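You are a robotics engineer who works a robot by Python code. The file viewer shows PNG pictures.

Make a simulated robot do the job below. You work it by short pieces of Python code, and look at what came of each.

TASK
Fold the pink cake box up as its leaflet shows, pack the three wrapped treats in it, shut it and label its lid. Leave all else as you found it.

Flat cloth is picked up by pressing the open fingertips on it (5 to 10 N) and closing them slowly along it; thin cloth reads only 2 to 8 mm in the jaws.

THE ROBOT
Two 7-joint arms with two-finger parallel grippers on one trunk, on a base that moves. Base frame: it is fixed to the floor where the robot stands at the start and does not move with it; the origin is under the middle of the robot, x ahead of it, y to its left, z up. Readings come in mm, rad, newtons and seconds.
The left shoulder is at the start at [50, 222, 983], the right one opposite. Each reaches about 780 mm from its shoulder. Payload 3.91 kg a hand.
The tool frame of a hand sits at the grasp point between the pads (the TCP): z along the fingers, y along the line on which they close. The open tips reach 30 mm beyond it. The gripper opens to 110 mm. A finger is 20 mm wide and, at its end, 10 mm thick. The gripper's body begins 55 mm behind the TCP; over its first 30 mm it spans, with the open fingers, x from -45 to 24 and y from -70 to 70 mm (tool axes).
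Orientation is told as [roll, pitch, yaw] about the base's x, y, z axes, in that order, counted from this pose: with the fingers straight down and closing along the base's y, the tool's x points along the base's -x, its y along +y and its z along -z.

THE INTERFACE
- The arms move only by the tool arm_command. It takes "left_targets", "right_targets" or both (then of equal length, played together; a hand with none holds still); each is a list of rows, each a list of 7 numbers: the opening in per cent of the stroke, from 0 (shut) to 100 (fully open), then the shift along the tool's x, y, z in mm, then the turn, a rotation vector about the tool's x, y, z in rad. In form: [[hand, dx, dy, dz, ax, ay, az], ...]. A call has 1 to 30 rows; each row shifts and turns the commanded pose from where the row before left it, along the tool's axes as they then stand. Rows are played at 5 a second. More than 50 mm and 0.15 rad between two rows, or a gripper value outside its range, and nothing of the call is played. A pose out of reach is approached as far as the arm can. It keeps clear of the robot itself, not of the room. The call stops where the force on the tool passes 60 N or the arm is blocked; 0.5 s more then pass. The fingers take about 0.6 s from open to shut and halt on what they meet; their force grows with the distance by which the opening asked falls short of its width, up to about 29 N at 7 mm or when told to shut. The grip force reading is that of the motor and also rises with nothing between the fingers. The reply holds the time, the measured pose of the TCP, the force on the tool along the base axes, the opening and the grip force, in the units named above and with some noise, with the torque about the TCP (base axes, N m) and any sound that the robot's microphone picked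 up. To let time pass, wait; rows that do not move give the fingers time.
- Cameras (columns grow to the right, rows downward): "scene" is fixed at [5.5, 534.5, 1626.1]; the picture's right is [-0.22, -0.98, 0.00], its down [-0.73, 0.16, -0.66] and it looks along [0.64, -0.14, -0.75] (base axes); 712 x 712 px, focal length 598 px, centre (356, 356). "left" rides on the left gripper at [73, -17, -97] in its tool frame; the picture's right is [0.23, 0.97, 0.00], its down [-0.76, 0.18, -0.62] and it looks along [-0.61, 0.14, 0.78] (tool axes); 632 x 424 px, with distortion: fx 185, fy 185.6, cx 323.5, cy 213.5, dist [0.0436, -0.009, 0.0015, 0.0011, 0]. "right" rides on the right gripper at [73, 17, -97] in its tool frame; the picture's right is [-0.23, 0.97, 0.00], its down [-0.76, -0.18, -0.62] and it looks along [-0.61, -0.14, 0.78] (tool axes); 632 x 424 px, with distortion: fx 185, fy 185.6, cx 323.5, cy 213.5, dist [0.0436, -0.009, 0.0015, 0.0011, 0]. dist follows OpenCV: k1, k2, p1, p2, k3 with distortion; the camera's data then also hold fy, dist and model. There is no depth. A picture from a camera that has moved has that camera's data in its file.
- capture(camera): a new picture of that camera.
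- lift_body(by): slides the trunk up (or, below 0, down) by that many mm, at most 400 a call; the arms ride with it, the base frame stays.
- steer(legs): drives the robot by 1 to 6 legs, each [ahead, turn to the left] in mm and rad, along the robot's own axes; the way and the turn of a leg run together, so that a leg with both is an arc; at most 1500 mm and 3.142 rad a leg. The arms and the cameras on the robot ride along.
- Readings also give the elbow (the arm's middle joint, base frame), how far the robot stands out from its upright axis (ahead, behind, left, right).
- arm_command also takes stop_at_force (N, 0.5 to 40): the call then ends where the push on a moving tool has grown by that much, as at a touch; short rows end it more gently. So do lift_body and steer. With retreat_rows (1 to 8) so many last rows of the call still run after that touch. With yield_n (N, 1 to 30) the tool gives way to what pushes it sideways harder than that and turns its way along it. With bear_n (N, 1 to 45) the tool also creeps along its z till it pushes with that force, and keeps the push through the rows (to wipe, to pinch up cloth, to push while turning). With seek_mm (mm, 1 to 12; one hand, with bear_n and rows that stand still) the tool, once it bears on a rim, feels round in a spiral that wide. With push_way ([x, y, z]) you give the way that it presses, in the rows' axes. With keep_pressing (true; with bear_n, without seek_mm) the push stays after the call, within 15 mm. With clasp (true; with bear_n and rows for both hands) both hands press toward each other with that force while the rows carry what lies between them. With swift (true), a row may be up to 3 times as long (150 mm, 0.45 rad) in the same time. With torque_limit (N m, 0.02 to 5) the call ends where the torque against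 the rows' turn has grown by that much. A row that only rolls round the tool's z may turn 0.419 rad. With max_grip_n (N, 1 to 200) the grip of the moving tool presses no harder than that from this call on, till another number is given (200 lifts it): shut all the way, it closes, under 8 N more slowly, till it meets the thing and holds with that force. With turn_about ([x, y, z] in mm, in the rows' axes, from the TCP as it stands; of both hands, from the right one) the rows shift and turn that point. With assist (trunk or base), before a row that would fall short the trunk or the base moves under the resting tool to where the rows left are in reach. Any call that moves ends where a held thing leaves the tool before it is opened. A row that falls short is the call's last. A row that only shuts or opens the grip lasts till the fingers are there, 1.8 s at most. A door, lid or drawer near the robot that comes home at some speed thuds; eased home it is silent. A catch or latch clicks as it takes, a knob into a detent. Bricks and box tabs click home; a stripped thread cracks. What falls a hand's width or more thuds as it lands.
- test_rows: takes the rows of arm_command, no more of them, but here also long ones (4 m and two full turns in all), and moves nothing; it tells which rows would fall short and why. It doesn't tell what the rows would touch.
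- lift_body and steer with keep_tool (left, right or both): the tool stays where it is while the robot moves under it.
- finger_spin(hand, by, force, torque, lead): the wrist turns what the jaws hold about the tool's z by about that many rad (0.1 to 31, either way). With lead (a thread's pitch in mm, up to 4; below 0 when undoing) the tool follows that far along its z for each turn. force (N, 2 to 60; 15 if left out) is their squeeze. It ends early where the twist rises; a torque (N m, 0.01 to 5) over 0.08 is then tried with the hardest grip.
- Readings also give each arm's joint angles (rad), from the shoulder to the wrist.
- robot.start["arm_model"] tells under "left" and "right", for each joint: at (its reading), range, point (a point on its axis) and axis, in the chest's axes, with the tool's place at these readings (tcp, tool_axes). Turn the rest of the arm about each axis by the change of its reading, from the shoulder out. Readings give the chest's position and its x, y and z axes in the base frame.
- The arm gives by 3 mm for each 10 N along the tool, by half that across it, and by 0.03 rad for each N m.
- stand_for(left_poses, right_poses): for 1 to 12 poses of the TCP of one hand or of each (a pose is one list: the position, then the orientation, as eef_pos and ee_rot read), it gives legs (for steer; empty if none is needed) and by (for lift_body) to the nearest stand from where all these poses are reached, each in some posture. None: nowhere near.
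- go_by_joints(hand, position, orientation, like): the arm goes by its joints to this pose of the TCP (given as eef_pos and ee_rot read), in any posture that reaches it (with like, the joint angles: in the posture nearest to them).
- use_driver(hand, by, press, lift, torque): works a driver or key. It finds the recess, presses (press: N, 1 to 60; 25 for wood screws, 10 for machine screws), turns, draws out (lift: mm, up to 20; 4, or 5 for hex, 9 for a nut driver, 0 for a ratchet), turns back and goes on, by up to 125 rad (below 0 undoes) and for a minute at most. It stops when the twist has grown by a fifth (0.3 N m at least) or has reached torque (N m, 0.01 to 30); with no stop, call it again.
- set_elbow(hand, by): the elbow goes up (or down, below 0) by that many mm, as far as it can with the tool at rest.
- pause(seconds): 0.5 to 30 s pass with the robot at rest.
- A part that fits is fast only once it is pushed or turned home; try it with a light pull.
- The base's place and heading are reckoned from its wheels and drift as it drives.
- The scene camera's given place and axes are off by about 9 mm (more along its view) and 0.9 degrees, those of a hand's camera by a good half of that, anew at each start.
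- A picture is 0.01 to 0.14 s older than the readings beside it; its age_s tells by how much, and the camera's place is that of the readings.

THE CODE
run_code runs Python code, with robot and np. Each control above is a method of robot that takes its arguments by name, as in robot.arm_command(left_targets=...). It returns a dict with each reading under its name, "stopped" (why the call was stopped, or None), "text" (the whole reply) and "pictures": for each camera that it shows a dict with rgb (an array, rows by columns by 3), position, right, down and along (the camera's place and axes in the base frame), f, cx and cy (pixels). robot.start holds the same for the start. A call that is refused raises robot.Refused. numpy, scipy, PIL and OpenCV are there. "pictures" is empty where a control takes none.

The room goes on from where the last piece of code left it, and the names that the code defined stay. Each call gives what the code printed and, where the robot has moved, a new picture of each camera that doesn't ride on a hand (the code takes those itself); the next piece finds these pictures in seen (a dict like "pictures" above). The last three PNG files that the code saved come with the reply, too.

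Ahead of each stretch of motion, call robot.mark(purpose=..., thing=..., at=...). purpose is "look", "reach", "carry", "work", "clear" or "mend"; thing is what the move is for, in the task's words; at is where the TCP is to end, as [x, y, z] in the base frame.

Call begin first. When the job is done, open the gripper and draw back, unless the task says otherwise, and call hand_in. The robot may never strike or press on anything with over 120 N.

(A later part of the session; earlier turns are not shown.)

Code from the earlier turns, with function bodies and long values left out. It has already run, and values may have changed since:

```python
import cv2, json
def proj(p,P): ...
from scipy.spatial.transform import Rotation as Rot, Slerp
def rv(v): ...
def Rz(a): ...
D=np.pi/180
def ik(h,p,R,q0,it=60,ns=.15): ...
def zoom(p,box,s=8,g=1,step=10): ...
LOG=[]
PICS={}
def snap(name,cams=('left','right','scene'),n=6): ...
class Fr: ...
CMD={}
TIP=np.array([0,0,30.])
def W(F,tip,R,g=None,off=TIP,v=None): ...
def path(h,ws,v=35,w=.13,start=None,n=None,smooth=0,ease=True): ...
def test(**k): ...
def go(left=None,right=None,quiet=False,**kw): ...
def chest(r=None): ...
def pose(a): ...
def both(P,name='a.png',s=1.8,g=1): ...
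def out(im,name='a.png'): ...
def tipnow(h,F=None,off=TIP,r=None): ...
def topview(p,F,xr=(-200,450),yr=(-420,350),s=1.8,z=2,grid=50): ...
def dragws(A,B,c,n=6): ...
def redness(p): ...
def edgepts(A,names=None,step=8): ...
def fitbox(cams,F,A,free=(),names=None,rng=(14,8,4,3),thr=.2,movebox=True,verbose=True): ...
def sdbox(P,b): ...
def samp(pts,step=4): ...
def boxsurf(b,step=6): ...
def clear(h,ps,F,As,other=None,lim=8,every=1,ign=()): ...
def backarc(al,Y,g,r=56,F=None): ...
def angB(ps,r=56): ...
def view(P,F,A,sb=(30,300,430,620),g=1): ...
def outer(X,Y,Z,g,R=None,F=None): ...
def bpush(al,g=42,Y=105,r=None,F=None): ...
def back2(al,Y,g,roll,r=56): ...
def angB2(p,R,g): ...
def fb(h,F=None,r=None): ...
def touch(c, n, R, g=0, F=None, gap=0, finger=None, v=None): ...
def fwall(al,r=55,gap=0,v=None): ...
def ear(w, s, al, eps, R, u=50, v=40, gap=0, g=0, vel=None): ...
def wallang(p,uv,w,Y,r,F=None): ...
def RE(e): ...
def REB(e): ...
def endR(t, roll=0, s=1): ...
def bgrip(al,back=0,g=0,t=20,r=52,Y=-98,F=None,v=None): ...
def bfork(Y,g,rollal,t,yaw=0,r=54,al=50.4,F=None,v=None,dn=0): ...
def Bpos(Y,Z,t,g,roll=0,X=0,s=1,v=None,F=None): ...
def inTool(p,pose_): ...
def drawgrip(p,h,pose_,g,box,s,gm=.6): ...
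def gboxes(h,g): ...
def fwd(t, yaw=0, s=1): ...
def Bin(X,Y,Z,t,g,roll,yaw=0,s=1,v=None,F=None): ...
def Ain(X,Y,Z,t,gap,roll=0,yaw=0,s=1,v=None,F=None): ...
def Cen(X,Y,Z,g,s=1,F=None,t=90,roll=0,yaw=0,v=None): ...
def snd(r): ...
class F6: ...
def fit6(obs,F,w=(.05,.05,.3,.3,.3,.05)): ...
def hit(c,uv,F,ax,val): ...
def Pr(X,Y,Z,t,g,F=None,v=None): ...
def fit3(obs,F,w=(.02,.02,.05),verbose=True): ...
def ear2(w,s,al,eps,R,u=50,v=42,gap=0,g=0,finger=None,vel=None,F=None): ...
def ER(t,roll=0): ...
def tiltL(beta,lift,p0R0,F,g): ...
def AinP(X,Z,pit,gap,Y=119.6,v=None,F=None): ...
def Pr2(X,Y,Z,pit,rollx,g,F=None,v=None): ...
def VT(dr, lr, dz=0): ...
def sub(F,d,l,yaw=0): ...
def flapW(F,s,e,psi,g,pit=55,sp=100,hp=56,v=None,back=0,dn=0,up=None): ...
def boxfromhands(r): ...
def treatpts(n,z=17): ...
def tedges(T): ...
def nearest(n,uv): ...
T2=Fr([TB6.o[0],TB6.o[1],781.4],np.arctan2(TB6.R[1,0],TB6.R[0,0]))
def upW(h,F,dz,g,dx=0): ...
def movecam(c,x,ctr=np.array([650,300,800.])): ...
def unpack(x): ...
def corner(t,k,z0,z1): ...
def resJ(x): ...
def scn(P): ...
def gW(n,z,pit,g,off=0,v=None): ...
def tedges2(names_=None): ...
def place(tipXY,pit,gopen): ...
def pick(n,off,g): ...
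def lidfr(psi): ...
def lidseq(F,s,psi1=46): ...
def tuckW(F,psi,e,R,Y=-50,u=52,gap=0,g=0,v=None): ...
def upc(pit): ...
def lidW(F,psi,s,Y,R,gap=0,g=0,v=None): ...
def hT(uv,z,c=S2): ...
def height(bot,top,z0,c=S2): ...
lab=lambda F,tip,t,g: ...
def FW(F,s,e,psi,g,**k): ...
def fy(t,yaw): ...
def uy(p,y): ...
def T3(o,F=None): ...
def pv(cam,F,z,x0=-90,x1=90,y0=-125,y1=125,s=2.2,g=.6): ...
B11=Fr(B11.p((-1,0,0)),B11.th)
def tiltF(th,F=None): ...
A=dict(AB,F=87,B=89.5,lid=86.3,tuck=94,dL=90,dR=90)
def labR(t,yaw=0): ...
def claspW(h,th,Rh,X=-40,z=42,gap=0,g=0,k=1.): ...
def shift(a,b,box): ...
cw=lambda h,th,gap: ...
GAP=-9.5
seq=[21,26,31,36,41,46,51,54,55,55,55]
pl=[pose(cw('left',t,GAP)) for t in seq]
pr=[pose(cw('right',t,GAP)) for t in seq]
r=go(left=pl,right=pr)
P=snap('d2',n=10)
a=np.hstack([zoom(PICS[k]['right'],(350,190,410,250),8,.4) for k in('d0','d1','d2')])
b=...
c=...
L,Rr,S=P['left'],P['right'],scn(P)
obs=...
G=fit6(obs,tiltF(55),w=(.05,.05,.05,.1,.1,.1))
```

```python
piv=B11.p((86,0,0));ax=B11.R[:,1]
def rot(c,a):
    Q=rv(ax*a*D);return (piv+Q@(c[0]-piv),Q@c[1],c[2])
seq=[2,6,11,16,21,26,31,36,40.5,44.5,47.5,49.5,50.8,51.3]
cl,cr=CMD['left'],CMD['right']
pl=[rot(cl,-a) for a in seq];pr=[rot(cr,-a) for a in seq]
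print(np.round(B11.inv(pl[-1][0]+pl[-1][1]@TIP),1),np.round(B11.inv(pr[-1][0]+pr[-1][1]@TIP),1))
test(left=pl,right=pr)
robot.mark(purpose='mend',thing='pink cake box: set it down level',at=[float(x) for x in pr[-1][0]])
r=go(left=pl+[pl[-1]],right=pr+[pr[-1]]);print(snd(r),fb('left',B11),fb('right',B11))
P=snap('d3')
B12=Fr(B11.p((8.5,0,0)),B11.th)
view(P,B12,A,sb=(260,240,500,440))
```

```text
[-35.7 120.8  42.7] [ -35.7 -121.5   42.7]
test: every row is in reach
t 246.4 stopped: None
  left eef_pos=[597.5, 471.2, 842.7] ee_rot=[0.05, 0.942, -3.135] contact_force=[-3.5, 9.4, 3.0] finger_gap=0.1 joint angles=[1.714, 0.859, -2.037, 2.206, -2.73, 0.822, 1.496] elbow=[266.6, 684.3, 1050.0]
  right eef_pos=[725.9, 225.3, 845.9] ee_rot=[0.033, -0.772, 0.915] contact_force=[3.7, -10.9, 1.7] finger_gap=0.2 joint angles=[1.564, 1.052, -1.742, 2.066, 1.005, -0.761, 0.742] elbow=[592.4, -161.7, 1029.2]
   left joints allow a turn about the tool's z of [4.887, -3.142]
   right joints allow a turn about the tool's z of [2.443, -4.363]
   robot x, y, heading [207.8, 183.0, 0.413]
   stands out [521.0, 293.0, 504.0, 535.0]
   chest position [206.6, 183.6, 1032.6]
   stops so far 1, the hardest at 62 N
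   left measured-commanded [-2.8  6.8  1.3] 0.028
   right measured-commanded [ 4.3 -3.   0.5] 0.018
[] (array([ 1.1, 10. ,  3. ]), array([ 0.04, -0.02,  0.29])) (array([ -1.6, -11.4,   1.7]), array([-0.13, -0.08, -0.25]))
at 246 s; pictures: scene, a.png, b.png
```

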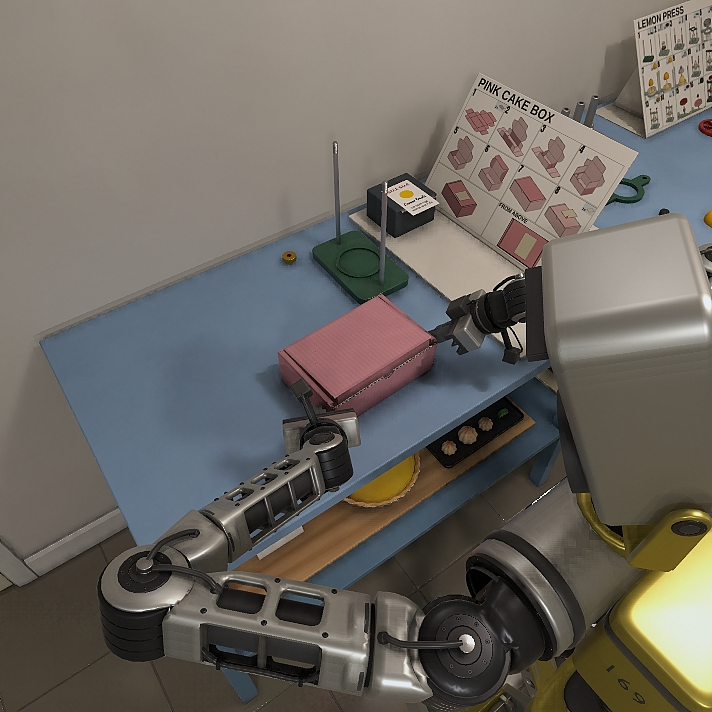

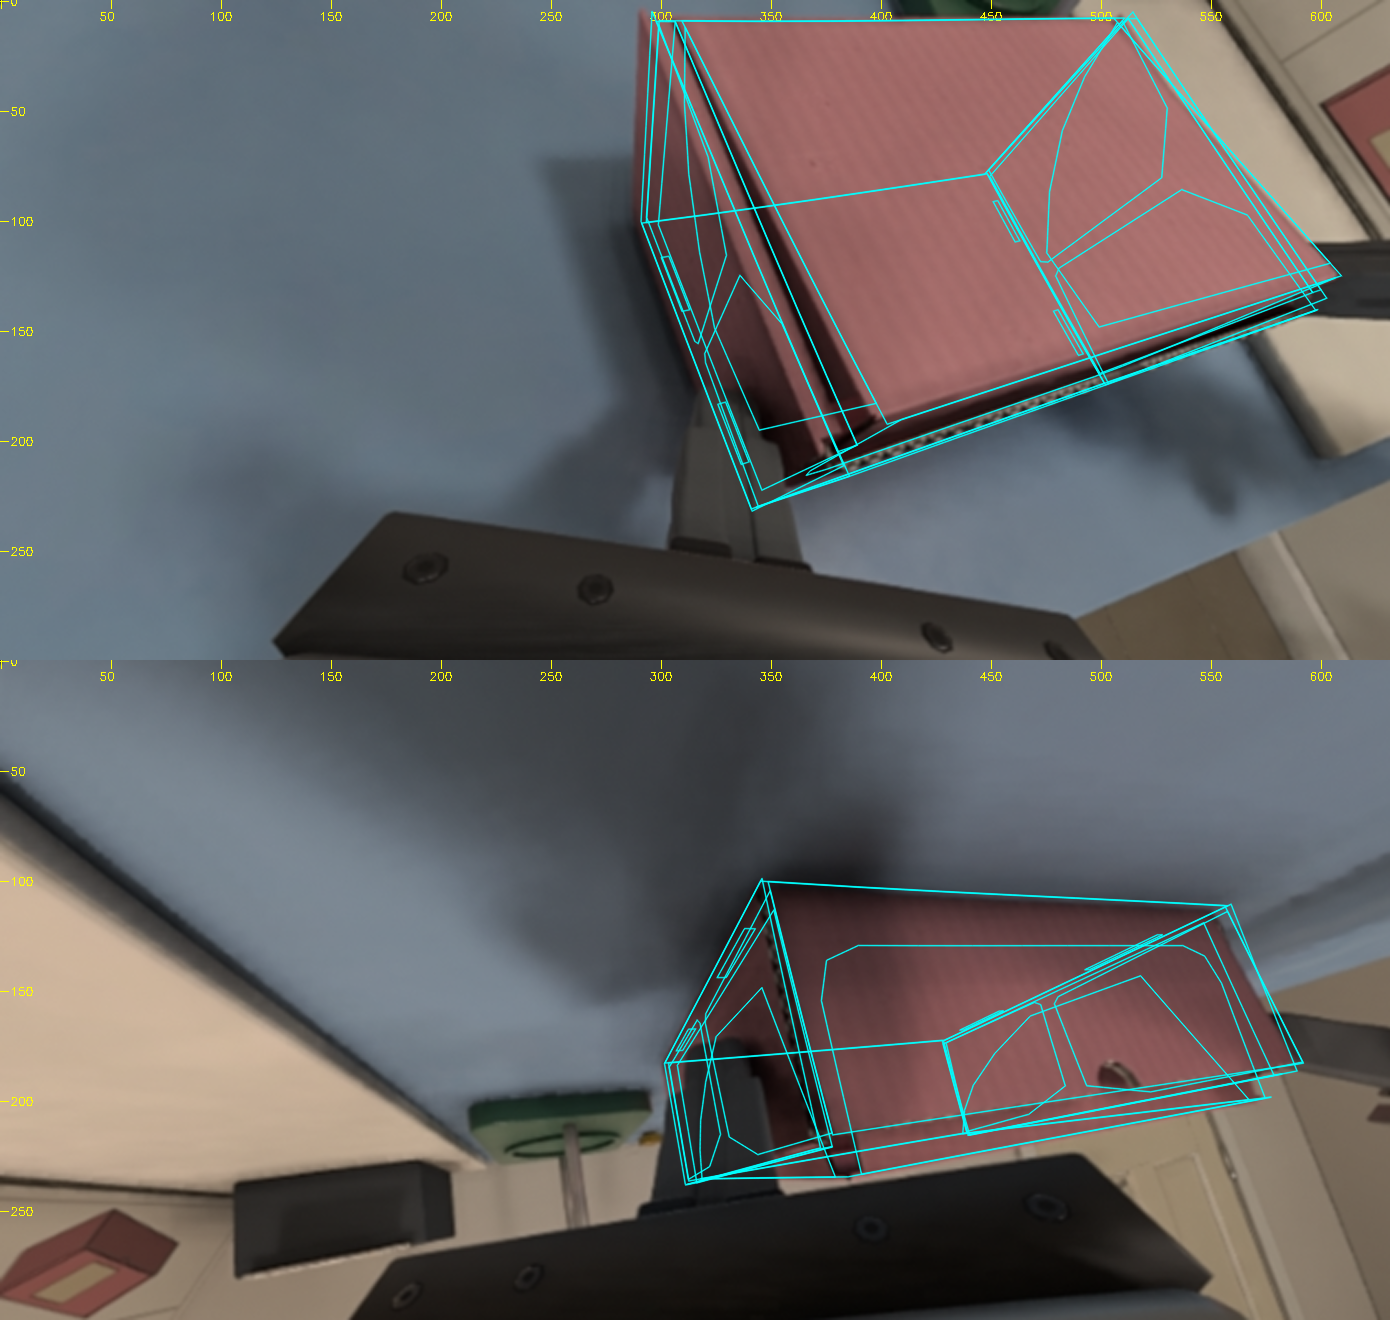

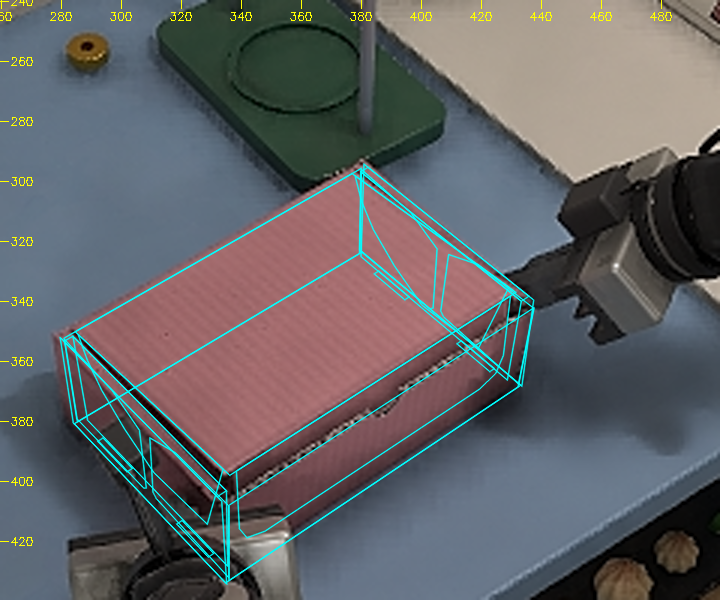

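```python
B12=Fr(B11.p((10.5,1,0)),B11.th)
Rl0=B12.R.T@CMD['left'][1];Rr0=B12.R.T@CMD['right'][1];Rl=uy(58,-30)
tl0=B12.inv(CMD['left'][0]+CMD['left'][1]@TIP);tr0=B12.inv(CMD['right'][0]+CMD['right'][1]@TIP)
wl=[W(B12,tl0+[0,20,1],Rl0,0,v=12),W(B12,(-46,146,92),uy(45,-30),0),W(B12,(-44,112,114),uy(52,-30),0),W(B12,(-42,45,106),Rl,0),lidW(B12,4.2,118,25,Rl,gap=5)]
wr=[W(B12,tr0+[0,-20,1],Rr0,0,v=12),W(B12,(-50,-172,72),Rr0,0,v=12)]
pl=path('left',wl,v=36,smooth=.5);pr=path('right',wr,v=12,smooth=.5)
print(len(pl),len(pr));print([np.round(B12.inv(p+R@TIP)) for p,R,g in pl[:4]],[np.round(B12.inv(p+R@TIP)) for p,R,g in pr[:4]])
clear('left',path('left',wl,n=30,smooth=.5)[5:],B12,A,lim=7)
test(left=pl,right=pr)
robot.mark(purpose='reach',thing='lid of the pink cake box',at=[float(x) for x in pl[-1][0]])
r=go(left=pl,right=pr);print(snd(r),fb('left',B12),fb('right',B12),np.round(tipnow('left',B12),1))
P=snap('d4')
view(P,B12,A,sb=(260,240,500,440))
```

```text
8 7
[array([-46., 126.,  43.]), array([-46., 137.,  45.]), array([-46., 143.,  69.]), array([-45., 137.,  97.])] [array([ -46., -128.,   43.]), array([ -46., -138.,   44.]), array([ -47., -146.,   48.]), array([ -48., -154.,   54.])]
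0 [-46. 136.  44.] {'f+:oL': 6.7}
23 [-40.  29. 100.] {'f+:lid': 6.7}
24 [-40.  25.  98.] {'f+:lid': 5.3, 'f-:lid': 5.6}
test: every row is in reach
t 248.5 stopped: None
  left eef_pos=[654.9, 384.0, 904.1] ee_rot=[0.001, 0.541, 3.083] contact_force=[0.3, 0.1, 0.4] finger_gap=0.1 joint angles=[2.04, 0.346, -2.009, 1.794, -1.672, 0.908, 1.056] elbow=[369.8, 589.0, 1153.8]
  right eef_pos=[741.3, 183.5, 874.4] ee_rot=[0.049, -0.777, 0.92] contact_force=[1.2, 0.8, 0.1] finger_gap=0.2 joint angles=[1.632, 1.194, -1.723, 2.061, 1.244, -0.742, 0.483] elbow=[563.6, -195.2, 1041.7]
   left joints allow a turn about the tool's z of [4.014, -1.92]
   right joints allow a turn about the tool's z of [2.618, -3.665]
   robot x, y, heading [207.7, 183.0, 0.413]
   stands out [524.0, 293.0, 370.0, 556.0]
   chest position [206.8, 183.9, 1032.8]
   stops so far 1, the hardest at 62 N
   left measured-commanded [-2.2  2.5 -1.2] 0.018
   right measured-commanded [ 0.9  1.2 -0.3] 0.006
[] (array([ 0.3, -0. ,  0.4]), array([0.  , 0.  , 0.05])) (array([1.4, 0.2, 0.1]), array([0.  , 0.01, 0.03])) [-41.1  28.4  97. ]
at 248 s; pictures: scene, a.png, b.png
```

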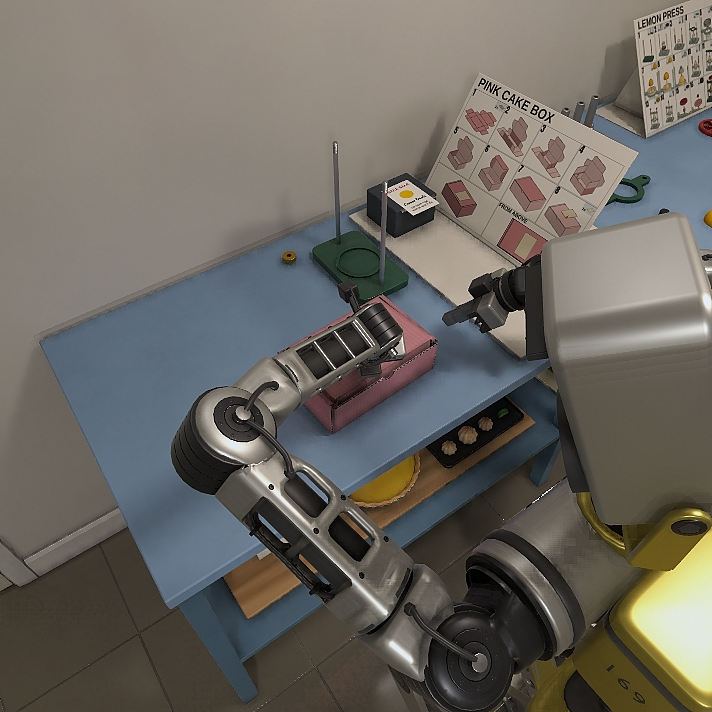

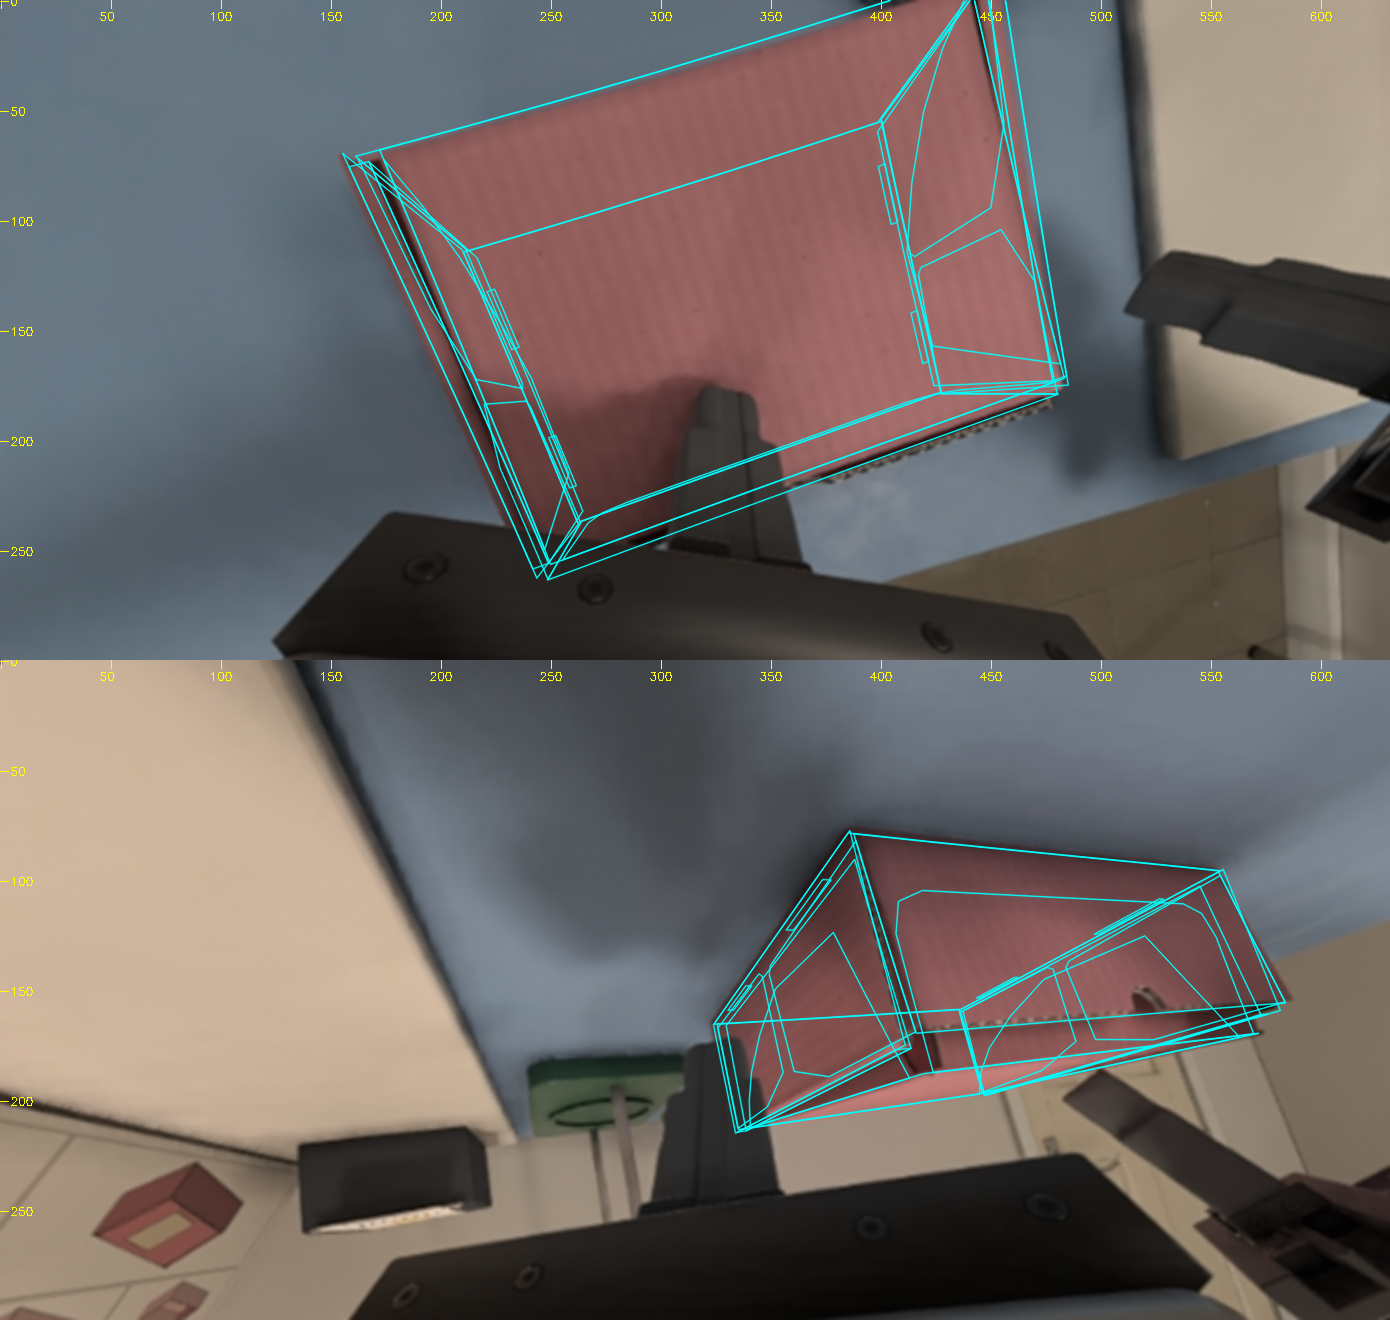

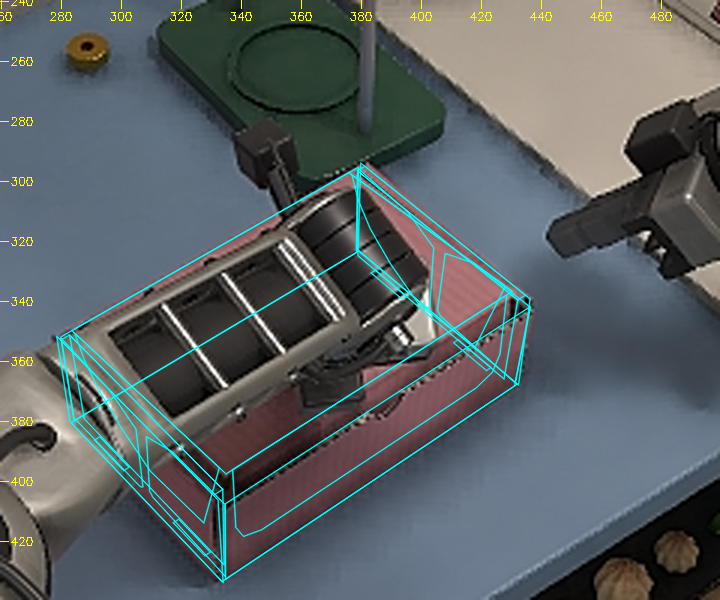

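```python
p,R,g=CMD['left']
dz=[3,6,8.5,11,13.5,15.5,17.5,19]
pl=[(p+[0,0,-d_]-B12.R[:,0]*d_*.03,R,g) for d_ in dz]
robot.mark(purpose='work',thing='lid of the pink cake box',at=[float(x) for x in pl[-1][0]])
r=go(left=pl+[pl[-1]]*2,stop_at_force=10);print(snd(r),fb('left',B12),np.round(tipnow('left',B12),1))
P=snap('d5')
out(np.vstack([zoom(P['right'],(300,60,620,240),4,.6,20),zoom(scn(P),(260,280,460,440),6.4,.8,20)]))
out(zoom(P['left'],(100,0,632,300),2.5,.8,20),'b.png')
```

```text
t 250.6 stopped: None
  left eef_pos=[654.3, 383.3, 887.4] ee_rot=[0.0, 0.546, 3.081] contact_force=[0.6, 0.1, 5.2] finger_gap=0.1 joint angles=[2.011, 0.34, -2.03, 1.805, -1.73, 0.885, 1.096] elbow=[375.2, 586.4, 1147.5]
  right eef_pos=[741.1, 183.5, 874.6] ee_rot=[0.047, -0.777, 0.92] contact_force=[-0.2, 0.6, -0.5] finger_gap=0.2 joint angles=[1.63, 1.194, -1.723, 2.061, 1.243, -0.742, 0.483] elbow=[563.6, -195.2, 1041.7]
   left joints allow a turn about the tool's z of [4.014, -1.92]
   robot x, y, heading [207.8, 183.1, 0.413]
   stands out [523.0, 293.0, 369.0, 556.0]
   chest position [206.6, 183.8, 1032.8]
   stops so far 1, the hardest at 62 N
   left measured-commanded [-2.3  2.   1.1] 0.013
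[] (array([ 0.6, -0.2,  5.2]), array([-0.04, -0.01,  0.01])) [-41.8  28.   80.4]
at 251 s; pictures: scene, a.png, b.png
```

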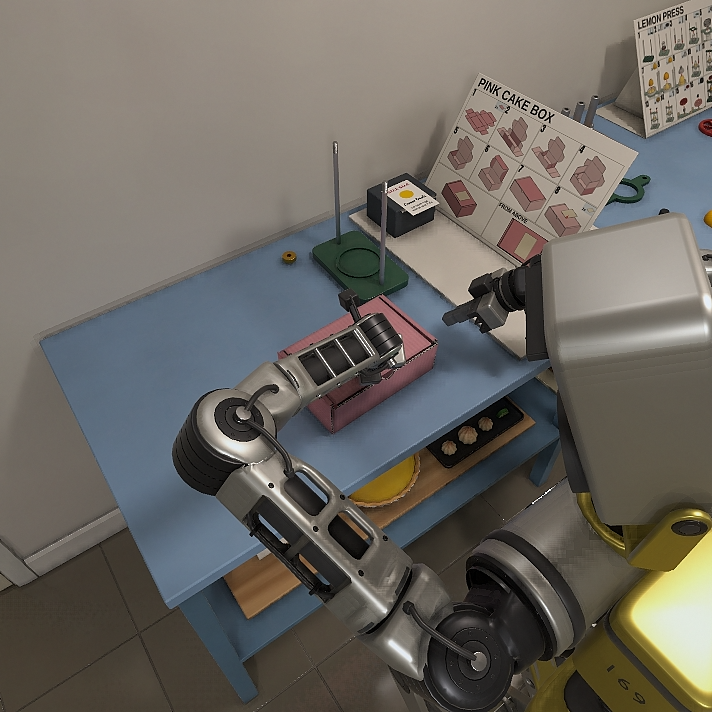

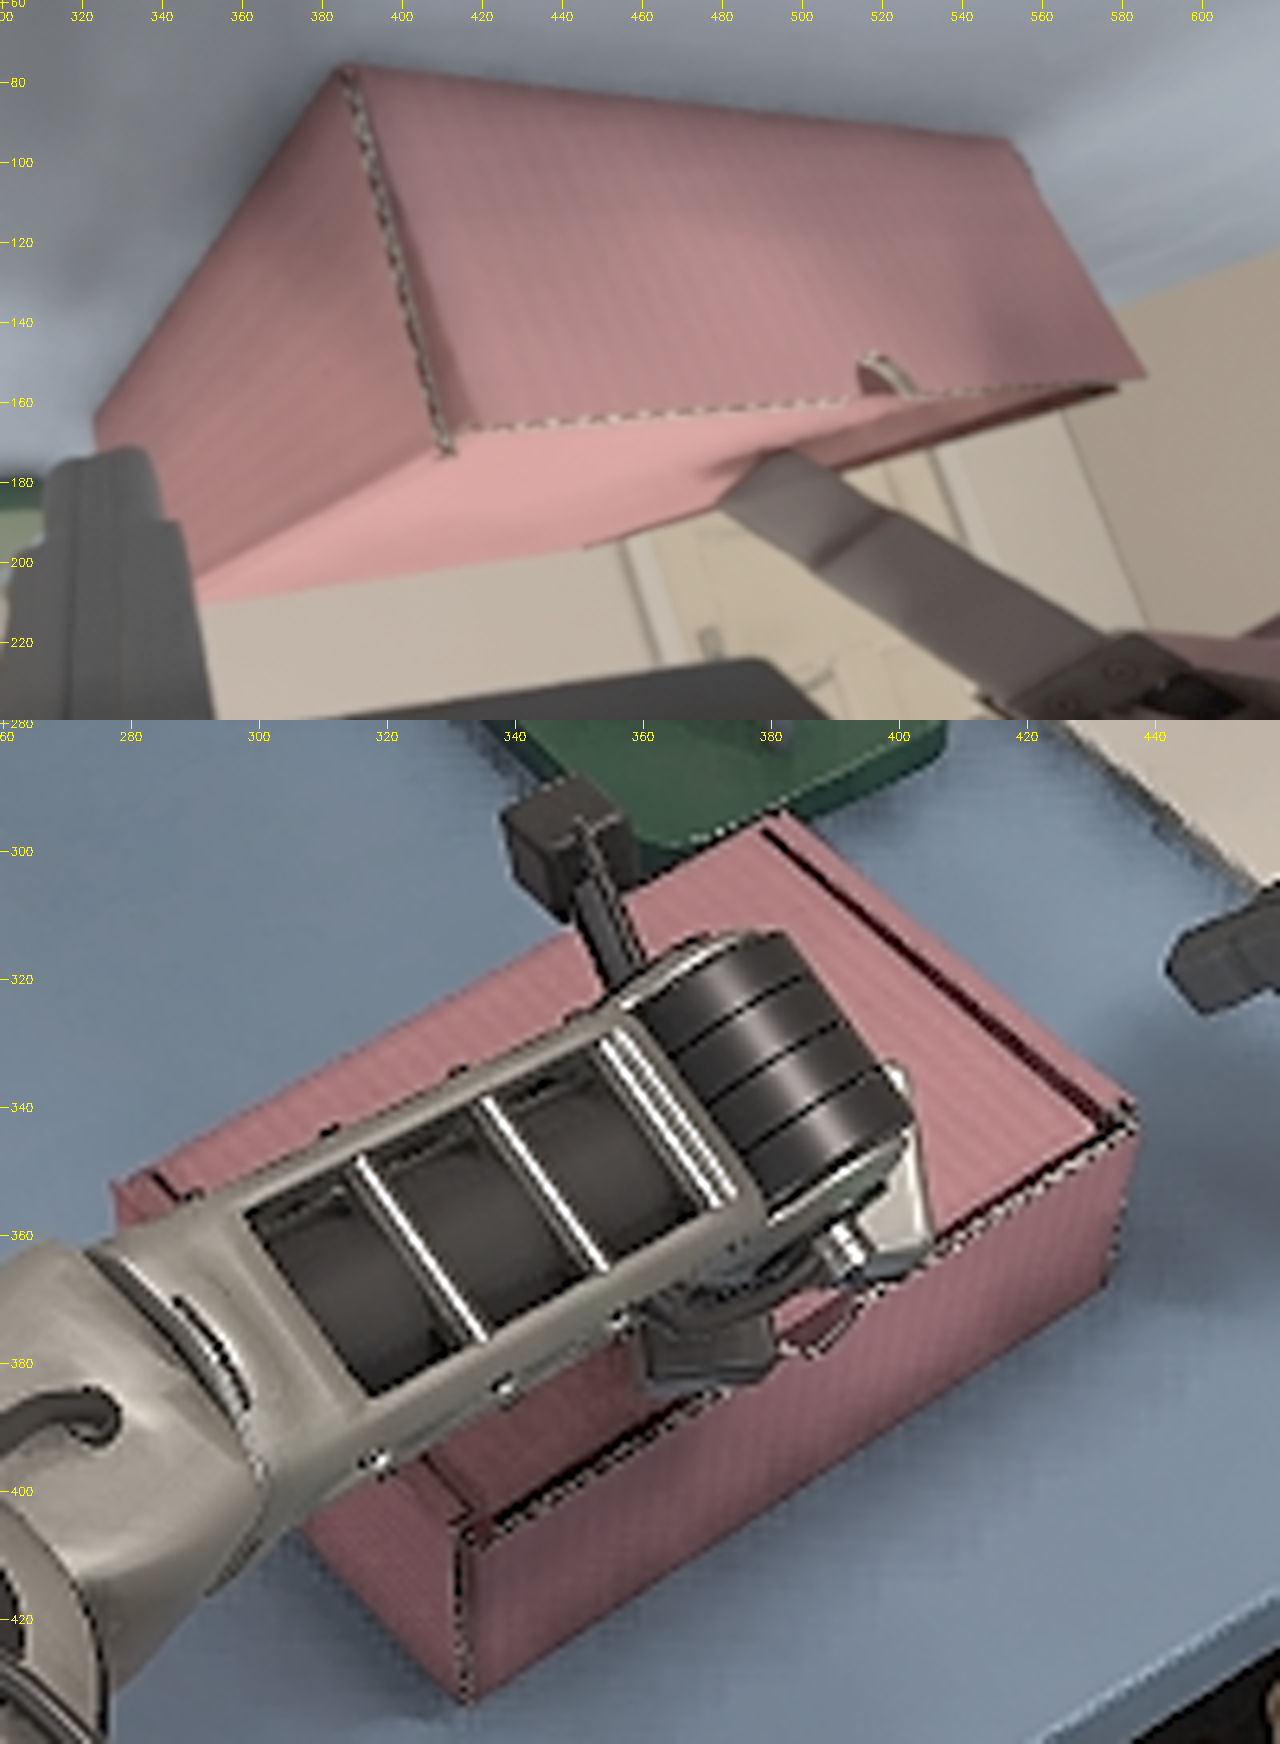

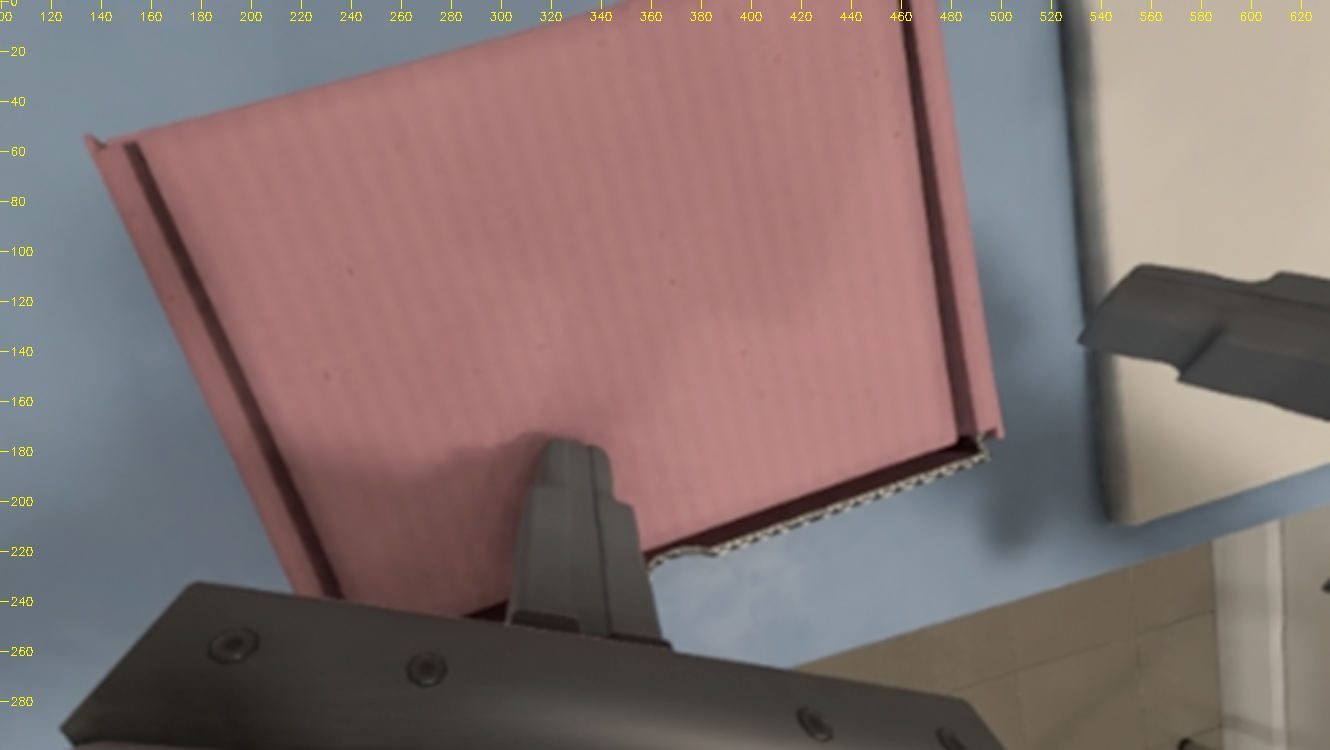

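```python
S=scn(P)
out(np.hstack([zoom(S,(355,160,455,250),7,.8,10),zoom(S,(430,165,600,275),5.727,1,20)[:630]]),'a.png')
best=[(k,c) for k in PICS for c in('left','right') if c in PICS[k]]
ctr=T2.p((215,-945,55))
lst=[]
for k,c in best:
    cam=PICS[k][c];uv=np.ravel(proj(cam,np.array([ctr]))[0]);v=ctr-np.array(cam['position'])
    if 20<uv[0]<612 and 20<uv[1]<260 and v@np.array(cam['along'])>0: lst.append((round(np.linalg.norm(v)),k,c,np.round(uv)))
lst.sort(key=lambda x:x[0]);print(lst[:10])
ims=[zoom(PICS[k][c],(int(np.clip(uv[0]-110,0,412)),int(np.clip(uv[1]-80,0,264)),int(np.clip(uv[0]-110,0,412))+220,int(np.clip(uv[1]-80,0,264))+160),3.2,.8,50) for d_,k,c,uv in lst[:4]]
out(np.vstack([np.hstack(ims[:2]),np.hstack(ims[2:4])]),'b.png')
```

```text
[(210, 'preG', 'right', array([211., 251.])), (266, 'preY', 'right', array([127., 245.])), (300, 'toY', 'right', array([221., 214.])), (421, 'stand2', 'right', array([ 41., 257.])), (457, 'c0', 'right', array([ 63., 198.])), (457, 'swung', 'right', array([ 63., 198.])), (466, 'flapsIn', 'right', array([ 76., 184.])), (467, 'backed', 'right', array([ 77., 184.])), (526, 'c5', 'right', array([ 78., 237.])), (526, 'c6', 'right', array([ 82., 245.]))]
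at 251 s; pictures: a.png, b.png
```

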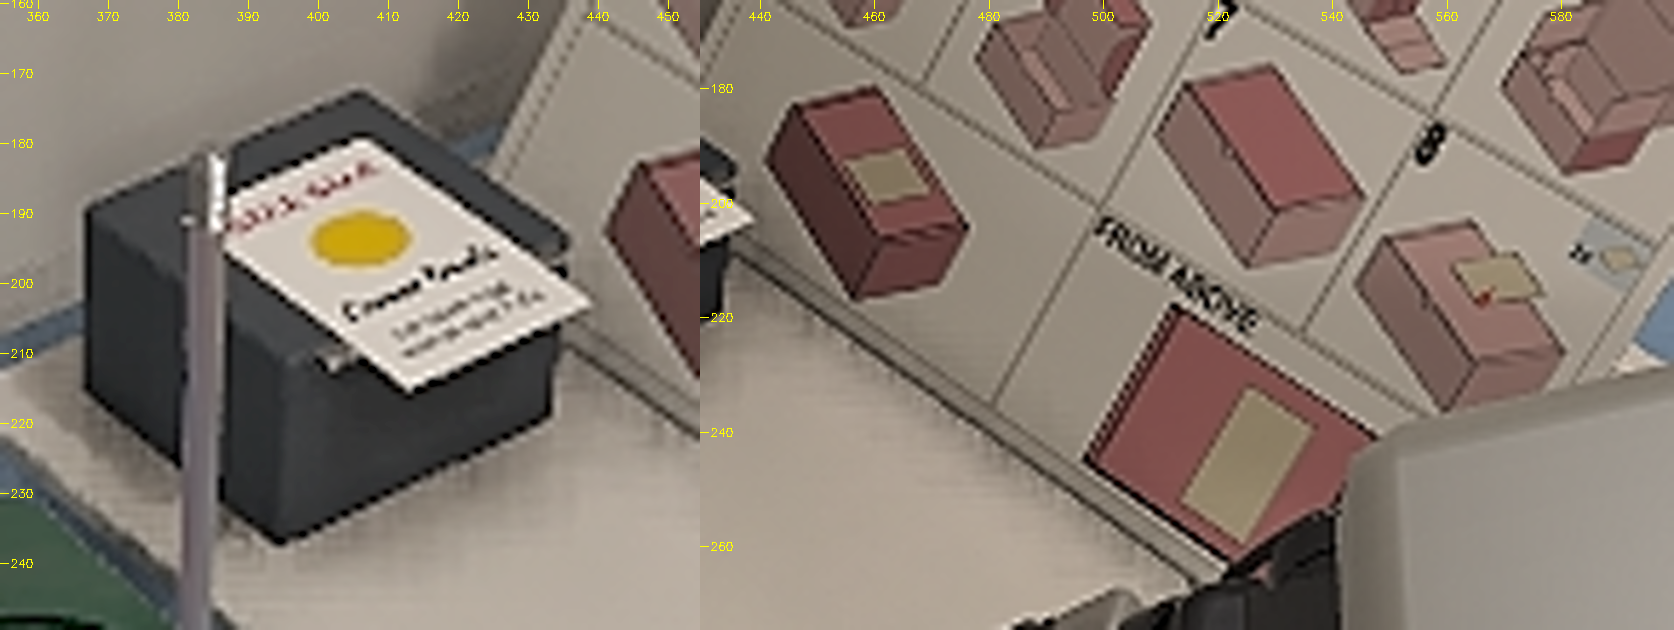

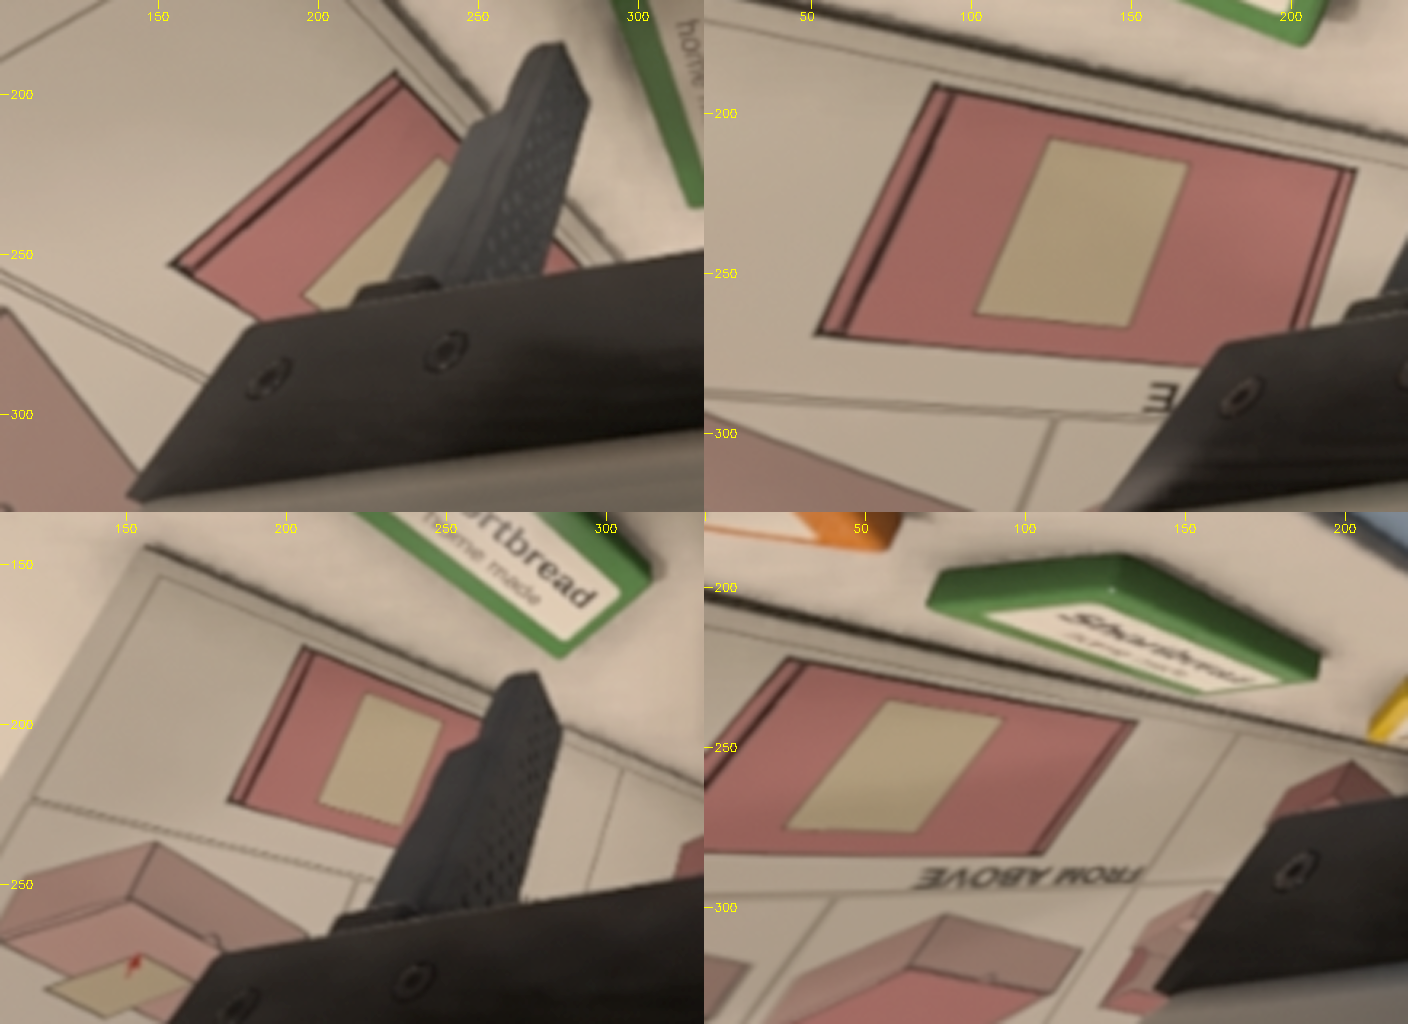

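```python
cam=PICS['preY']['right']
def nrm(cam,uv):
    # point on a plane 1000 mm ahead of the camera, in camera axes
    Fc=F6(np.array(cam['position'],float),np.c_[cam['right'],cam['down'],cam['along']])
    return hit(cam,uv,Fc,2,1000)[:2]
z2u=lambda x,y:(17+(x-704)/3.2-.5,165+y/3.2-.5)
h=lambda q:np.r_[nrm(cam,z2u(*q)),1]
c_br,c_bl,c_tr=h((935,84)),h((1356,170)),h((815,333))   # leaflet's bottom right, bottom left, top right
top=np.cross(c_tr,h((1200,365)));left=np.cross(c_bl,h((1309,325)));c_tl=np.cross(top,left);c_tl/=c_tl[2]
Hh=cv2.getPerspectiveTransform(np.float32([c_br[:2],c_bl[:2],c_tr[:2],c_tl[:2]]),np.float32([(-77.5,-119),(-77.5,119),(77.5,-119),(77.5,119)]))
cs=[]
for q in[(1050,136),(1191,163),(1130,327),(973,314)]:
    x=Hh@h(q);cs.append(x[:2]/x[2])
cs=np.array(cs);print(np.round(cs,1),'centre',np.round(cs.mean(0),1))
# label on the dispenser
S=scn(P)
for z in(76,80,84,88): print(z,[np.round(hit(S,uv,T2,2,z)[:2],1) for uv in[(413,215.7),(439.2,202.6),(406.5,179)]])
```

```text
[[-58.7 -58.2]
 [-58.5  18. ]
 [ 57.1  18.3]
 [ 58.5 -58. ]] centre [ -0.4 -20. ]
76 [array([ 428.5, -789.1]), array([ 431.4, -868.3]), array([ 550.3, -871.2])]
80 [array([ 424.3, -785.2]), array([ 427.1, -864.1]), array([ 545.4, -866.9])]
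84 [array([ 420.1, -781.4]), array([ 422.9, -859.8]), array([ 540.6, -862.6])]
88 [array([ 415.9, -777.5]), array([ 418.7, -855.5]), array([ 535.8, -858.3])]
at 251 s; pictures: none, as the robot has not moved
```

```python
def labW(F,tip,t,g,yaw=0,v=None): return W(F,tip,labR(t,yaw),g,v=v)
print(np.round(T2.inv(CMD['right'][0]+CMD['right'][1]@TIP)))
wr=[W(T2,(215,-740,105),Rz(10*D)@Rot.from_matrix(np.array([T2.R.T@CMD['right'][1],labR(10)])).mean([.35,.65]).as_matrix(),15),labW(T2,(300,-812,88),2,25),labW(T2,(365,-822,83),0,25)]
pr=path('right',wr,v=36,smooth=.7);print(len(pr))
pin=path('right',[labW(T2,(442,-822,83),0,25)],start=pr[-1])
test(right=pr+pin)
```

```text
[ 145. -634.   72.]
18
test: every row is in reach
at 251 s; pictures: scene
```

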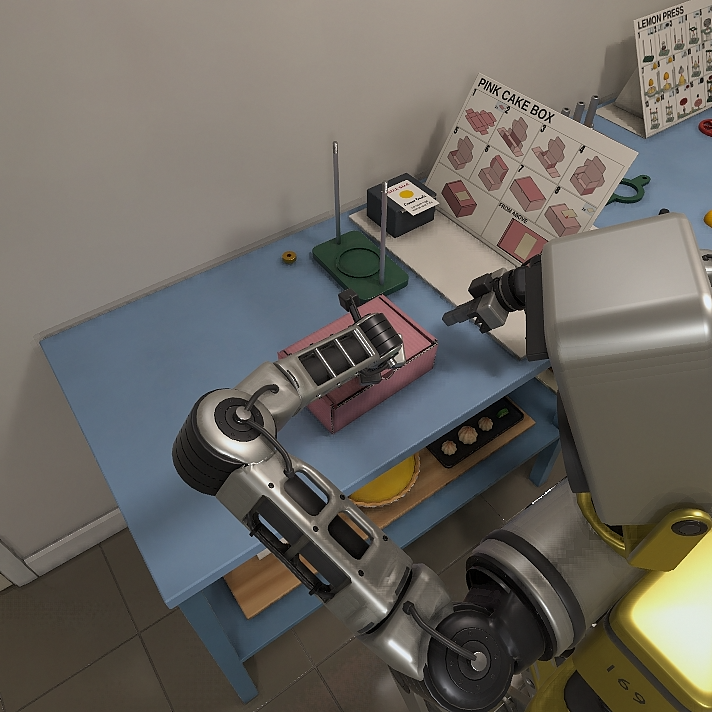

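```python
def env(h,ps,every=2,arm=True):
    C=chest();q=np.array(LOG[-1][h+'_joint angles'])
    for i,(p,R,g) in enumerate(ps):
        q,e,m,pts=ik(h,C.inv(p),C.R.T@R,q,20,.1)
        if i%every and i!=len(ps)-1: continue
        Pn=np.vstack([T2.inv(boxsurf(b)@R.T+p) for b in gboxes(h,g).values()])
        on=Pn[Pn[:,0]>-5]
        zt=(on[:,2]-np.where(on[:,1]<-715,11,0)).min() if len(on) else 999
        lf=Pn[(Pn[:,0]>100)&(Pn[:,2]<290)];dl=((lf[:,1]+917+.5*lf[:,2])/1.118).min() if len(lf) else 999
        rod=np.hypot(Pn[:,0]-347,Pn[:,1]+637).min()-6
        bx=sdbox(B12.inv(T2.p(Pn)),np.array([[-81,-119,0],[78,119,81.]])).min()
        print(i,'tip',np.round(T2.inv(p+R@TIP)),'table %.0f leaflet %.0f rod %.0f box %.0f'%(zt,dl,rod,bx),'| wrist',np.round(T2.inv(C.p(pts[5]))),'elbow',np.round(T2.inv(C.p(pts[3]))),'ikerr %.1f margin %.2f'%(e,m.min()),np.round(q,1) if arm else '')
env('right',pr+pin)
```

```text
0 tip [ 149. -639.   74.] table 66 leaflet 216 rod 181 box 47 | wrist [  15. -726.  225.] elbow [-193. -925.  251.] ikerr 0.0 margin 0.45 [ 1.6  1.2 -1.7  2.1  1.3 -0.7  0.5]
2 tip [ 163. -661.   80.] table 65 leaflet 189 rod 171 box 70 | wrist [  17. -760.  213.] elbow [-212. -932.  242.] ikerr 0.0 margin 0.51 [ 1.5  1.3 -1.6  2.   1.3 -0.6  0.6]
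4 tip [ 177. -682.   87.] table 63 leaflet 168 rod 164 box 89 | wrist [  18. -787.  198.] elbow [-226. -936.  237.] ikerr 0.0 margin 0.56 [ 1.4  1.3 -1.6  2.   1.4 -0.4  0.7]
6 tip [ 191. -704.   94.] table 65 leaflet 143 rod 157 box 110 | wrist [  19. -807.  183.] elbow [-234. -938.  232.] ikerr 0.0 margin 0.61 [ 1.3  1.4 -1.5  1.9  1.4 -0.3  0.8]
8 tip [ 206. -726.  101.] table 58 leaflet 123 rod 155 box 124 | wrist [  20. -821.  169.] elbow [-238. -939.  226.] ikerr 0.0 margin 0.65 [ 1.2  1.4 -1.4  1.9  1.3 -0.1  1.2]
10 tip [ 226. -749.  103.] table 50 leaflet 105 rod 151 box 122 | wrist [  26. -828.  150.] elbow [-240. -933.  187.] ikerr 0.0 margin 0.71 [ 0.7  1.3 -0.9  1.8  0.8 -0.1  1.8]
12 tip [ 258. -776.   96.] table 35 leaflet 87 rod 148 box 124 | wrist [  45. -824.  123.] elbow [-233. -903.  114.] ikerr 0.0 margin 0.81 [ 0.4  1.  -0.5  1.7  0.5 -0.2  1.9]
14 tip [ 290. -803.   90.] table 25 leaflet 69 rod 159 box 132 | wrist [  70. -816.  101.] elbow [-212. -850.   53.] ikerr 0.0 margin 0.94 [ 0.4  0.7 -0.2  1.6  0.4 -0.3  1.9]
16 tip [ 347. -819.   84.] table 16 leaflet 59 rod 136 box 143 | wrist [ 127. -819.   86.] elbow [-160. -819.   57.] ikerr 0.0 margin 1.02 [ 0.6  0.6 -0.3  1.3  0.4 -0.2  1.8]
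18 tip [ 378. -822.   83.] table 14 leaflet 55 rod 115 box 147 | wrist [ 158. -822.   83.] elbow [-131. -813.   78.] ikerr 0.0 margin 1.00 [ 0.7  0.6 -0.4  1.   0.5 -0.1  1.8]
20 tip [ 429. -822.   83.] table 14 leaflet 55 rod 87 box 149 | wrist [ 209. -822.   83.] elbow [ -72. -788.  137.] ikerr 0.0 margin 0.54 [ 1.1  0.5 -0.9  0.6  0.7  0.2  1.9]
21 tip [ 442. -822.   83.] table 14 leaflet 55 rod 83 box 150 | wrist [ 222. -822.   83.] elbow [ -50. -760.  158.] ikerr 0.0 margin 0.27 [ 1.2  0.4 -1.1  0.3  0.6  0.3  2.1]
at 251 s; pictures: none, as the robot has not moved
```

```python
Rmid=Rot.from_matrix(np.array([T2.R.T@CMD['right'][1],labR(12)])).mean([.4,.6]).as_matrix()
wr=[W(T2,(215,-735,108),Rmid,12),labW(T2,(310,-808,104),8,25),labW(T2,(372,-822,88),2,25)]
pr=path('right',wr,v=36,w=.14,smooth=.8);print(len(pr))
Rl=B12.R.T@CMD['left'][1]
pl=path('left',[W(B12,(-36,28,100),Rl,0),W(B12,(30,60,122),uy(62,-32),0)],v=16,smooth=.8)
env('right',pr,every=3,arm=False);test(left=pl,right=pr)
robot.mark(purpose='reach',thing='label on the dispenser',at=[float(x) for x in pr[-1][0]])
r=go(left=pl,right=pr);print(snd(r),'elbow',np.round(T2.inv(np.array(r['right_elbow']))))
P=snap('e0')
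both(P,s=2,g=.7)
out(zoom(scn(P),(260,150,560,440),4,.8,20),'b.png')
```

```text
17
0 tip [ 149. -639.   74.] table 66 leaflet 217 rod 181 box 47 | wrist [  14. -725.  225.] elbow [-193. -925.  251.] ikerr 0.0 margin 0.45 
3 tip [ 172. -673.   86.] table 74 leaflet 184 rod 166 box 80 | wrist [  12. -765.  206.] elbow [-219. -934.  239.] ikerr 0.0 margin 0.50 
6 tip [ 195. -706.   98.] table 70 leaflet 153 rod 154 box 112 | wrist [  11. -788.  188.] elbow [-232. -937.  228.] ikerr 0.0 margin 0.54 
9 tip [ 224. -741.  107.] table 62 leaflet 130 rod 146 box 104 | wrist [  21. -798.  171.] elbow [-232. -934.  204.] ikerr 0.0 margin 0.61 
12 tip [ 279. -785.  105.] table 50 leaflet 93 rod 143 box 123 | wrist [  64. -807.  144.] elbow [-207. -907.  141.] ikerr 0.0 margin 0.62 
15 tip [ 356. -818.   92.] table 30 leaflet 68 rod 127 box 143 | wrist [ 136. -818.  106.] elbow [-151. -842.   88.] ikerr 0.0 margin 0.76 
16 tip [ 372. -822.   88.] table 23 leaflet 60 rod 118 box 147 | wrist [ 152. -822.   96.] elbow [-136. -829.   88.] ikerr 0.0 margin 0.83 
test: every row is in reach
t 255.0 stopped: None
  left eef_pos=[705.7, 446.3, 928.7] ee_rot=[0.004, 0.472, 3.051] contact_force=[0.1, -0.7, -0.7] finger_gap=0.1 joint angles=[1.976, 0.365, -1.951, 1.463, -1.421, 0.99, 0.585] elbow=[371.0, 593.8, 1138.6]
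  right eef_pos=[1009.0, 107.4, 869.4] ee_rot=[1.532, 0.001, -1.153] contact_force=[-0.1, -0.5, -0.2] finger_gap=27.0 joint angles=[0.787, 0.712, -0.632, 1.112, -0.066, -0.126, 2.553] elbow=[578.6, -99.1, 881.6]
   left joints allow a turn about the tool's z of [3.491, -2.443]
   right joints allow a turn about the tool's z of [3.84, -6.283]
   robot x, y, heading [207.8, 183.0, 0.413]
   stands out [735.0, 293.0, 382.0, 479.0]
   chest position [206.7, 184.0, 1034.2]
   stops so far 1, the hardest at 62 N
   left measured-commanded [ 0.   1.8 -1.2] 0.017
   right measured-commanded [ 0.6 -0.1 -1. ] 0.004
[] elbow [-135. -837.  100.]
at 255 s; pictures: scene, a.png, b.png
```

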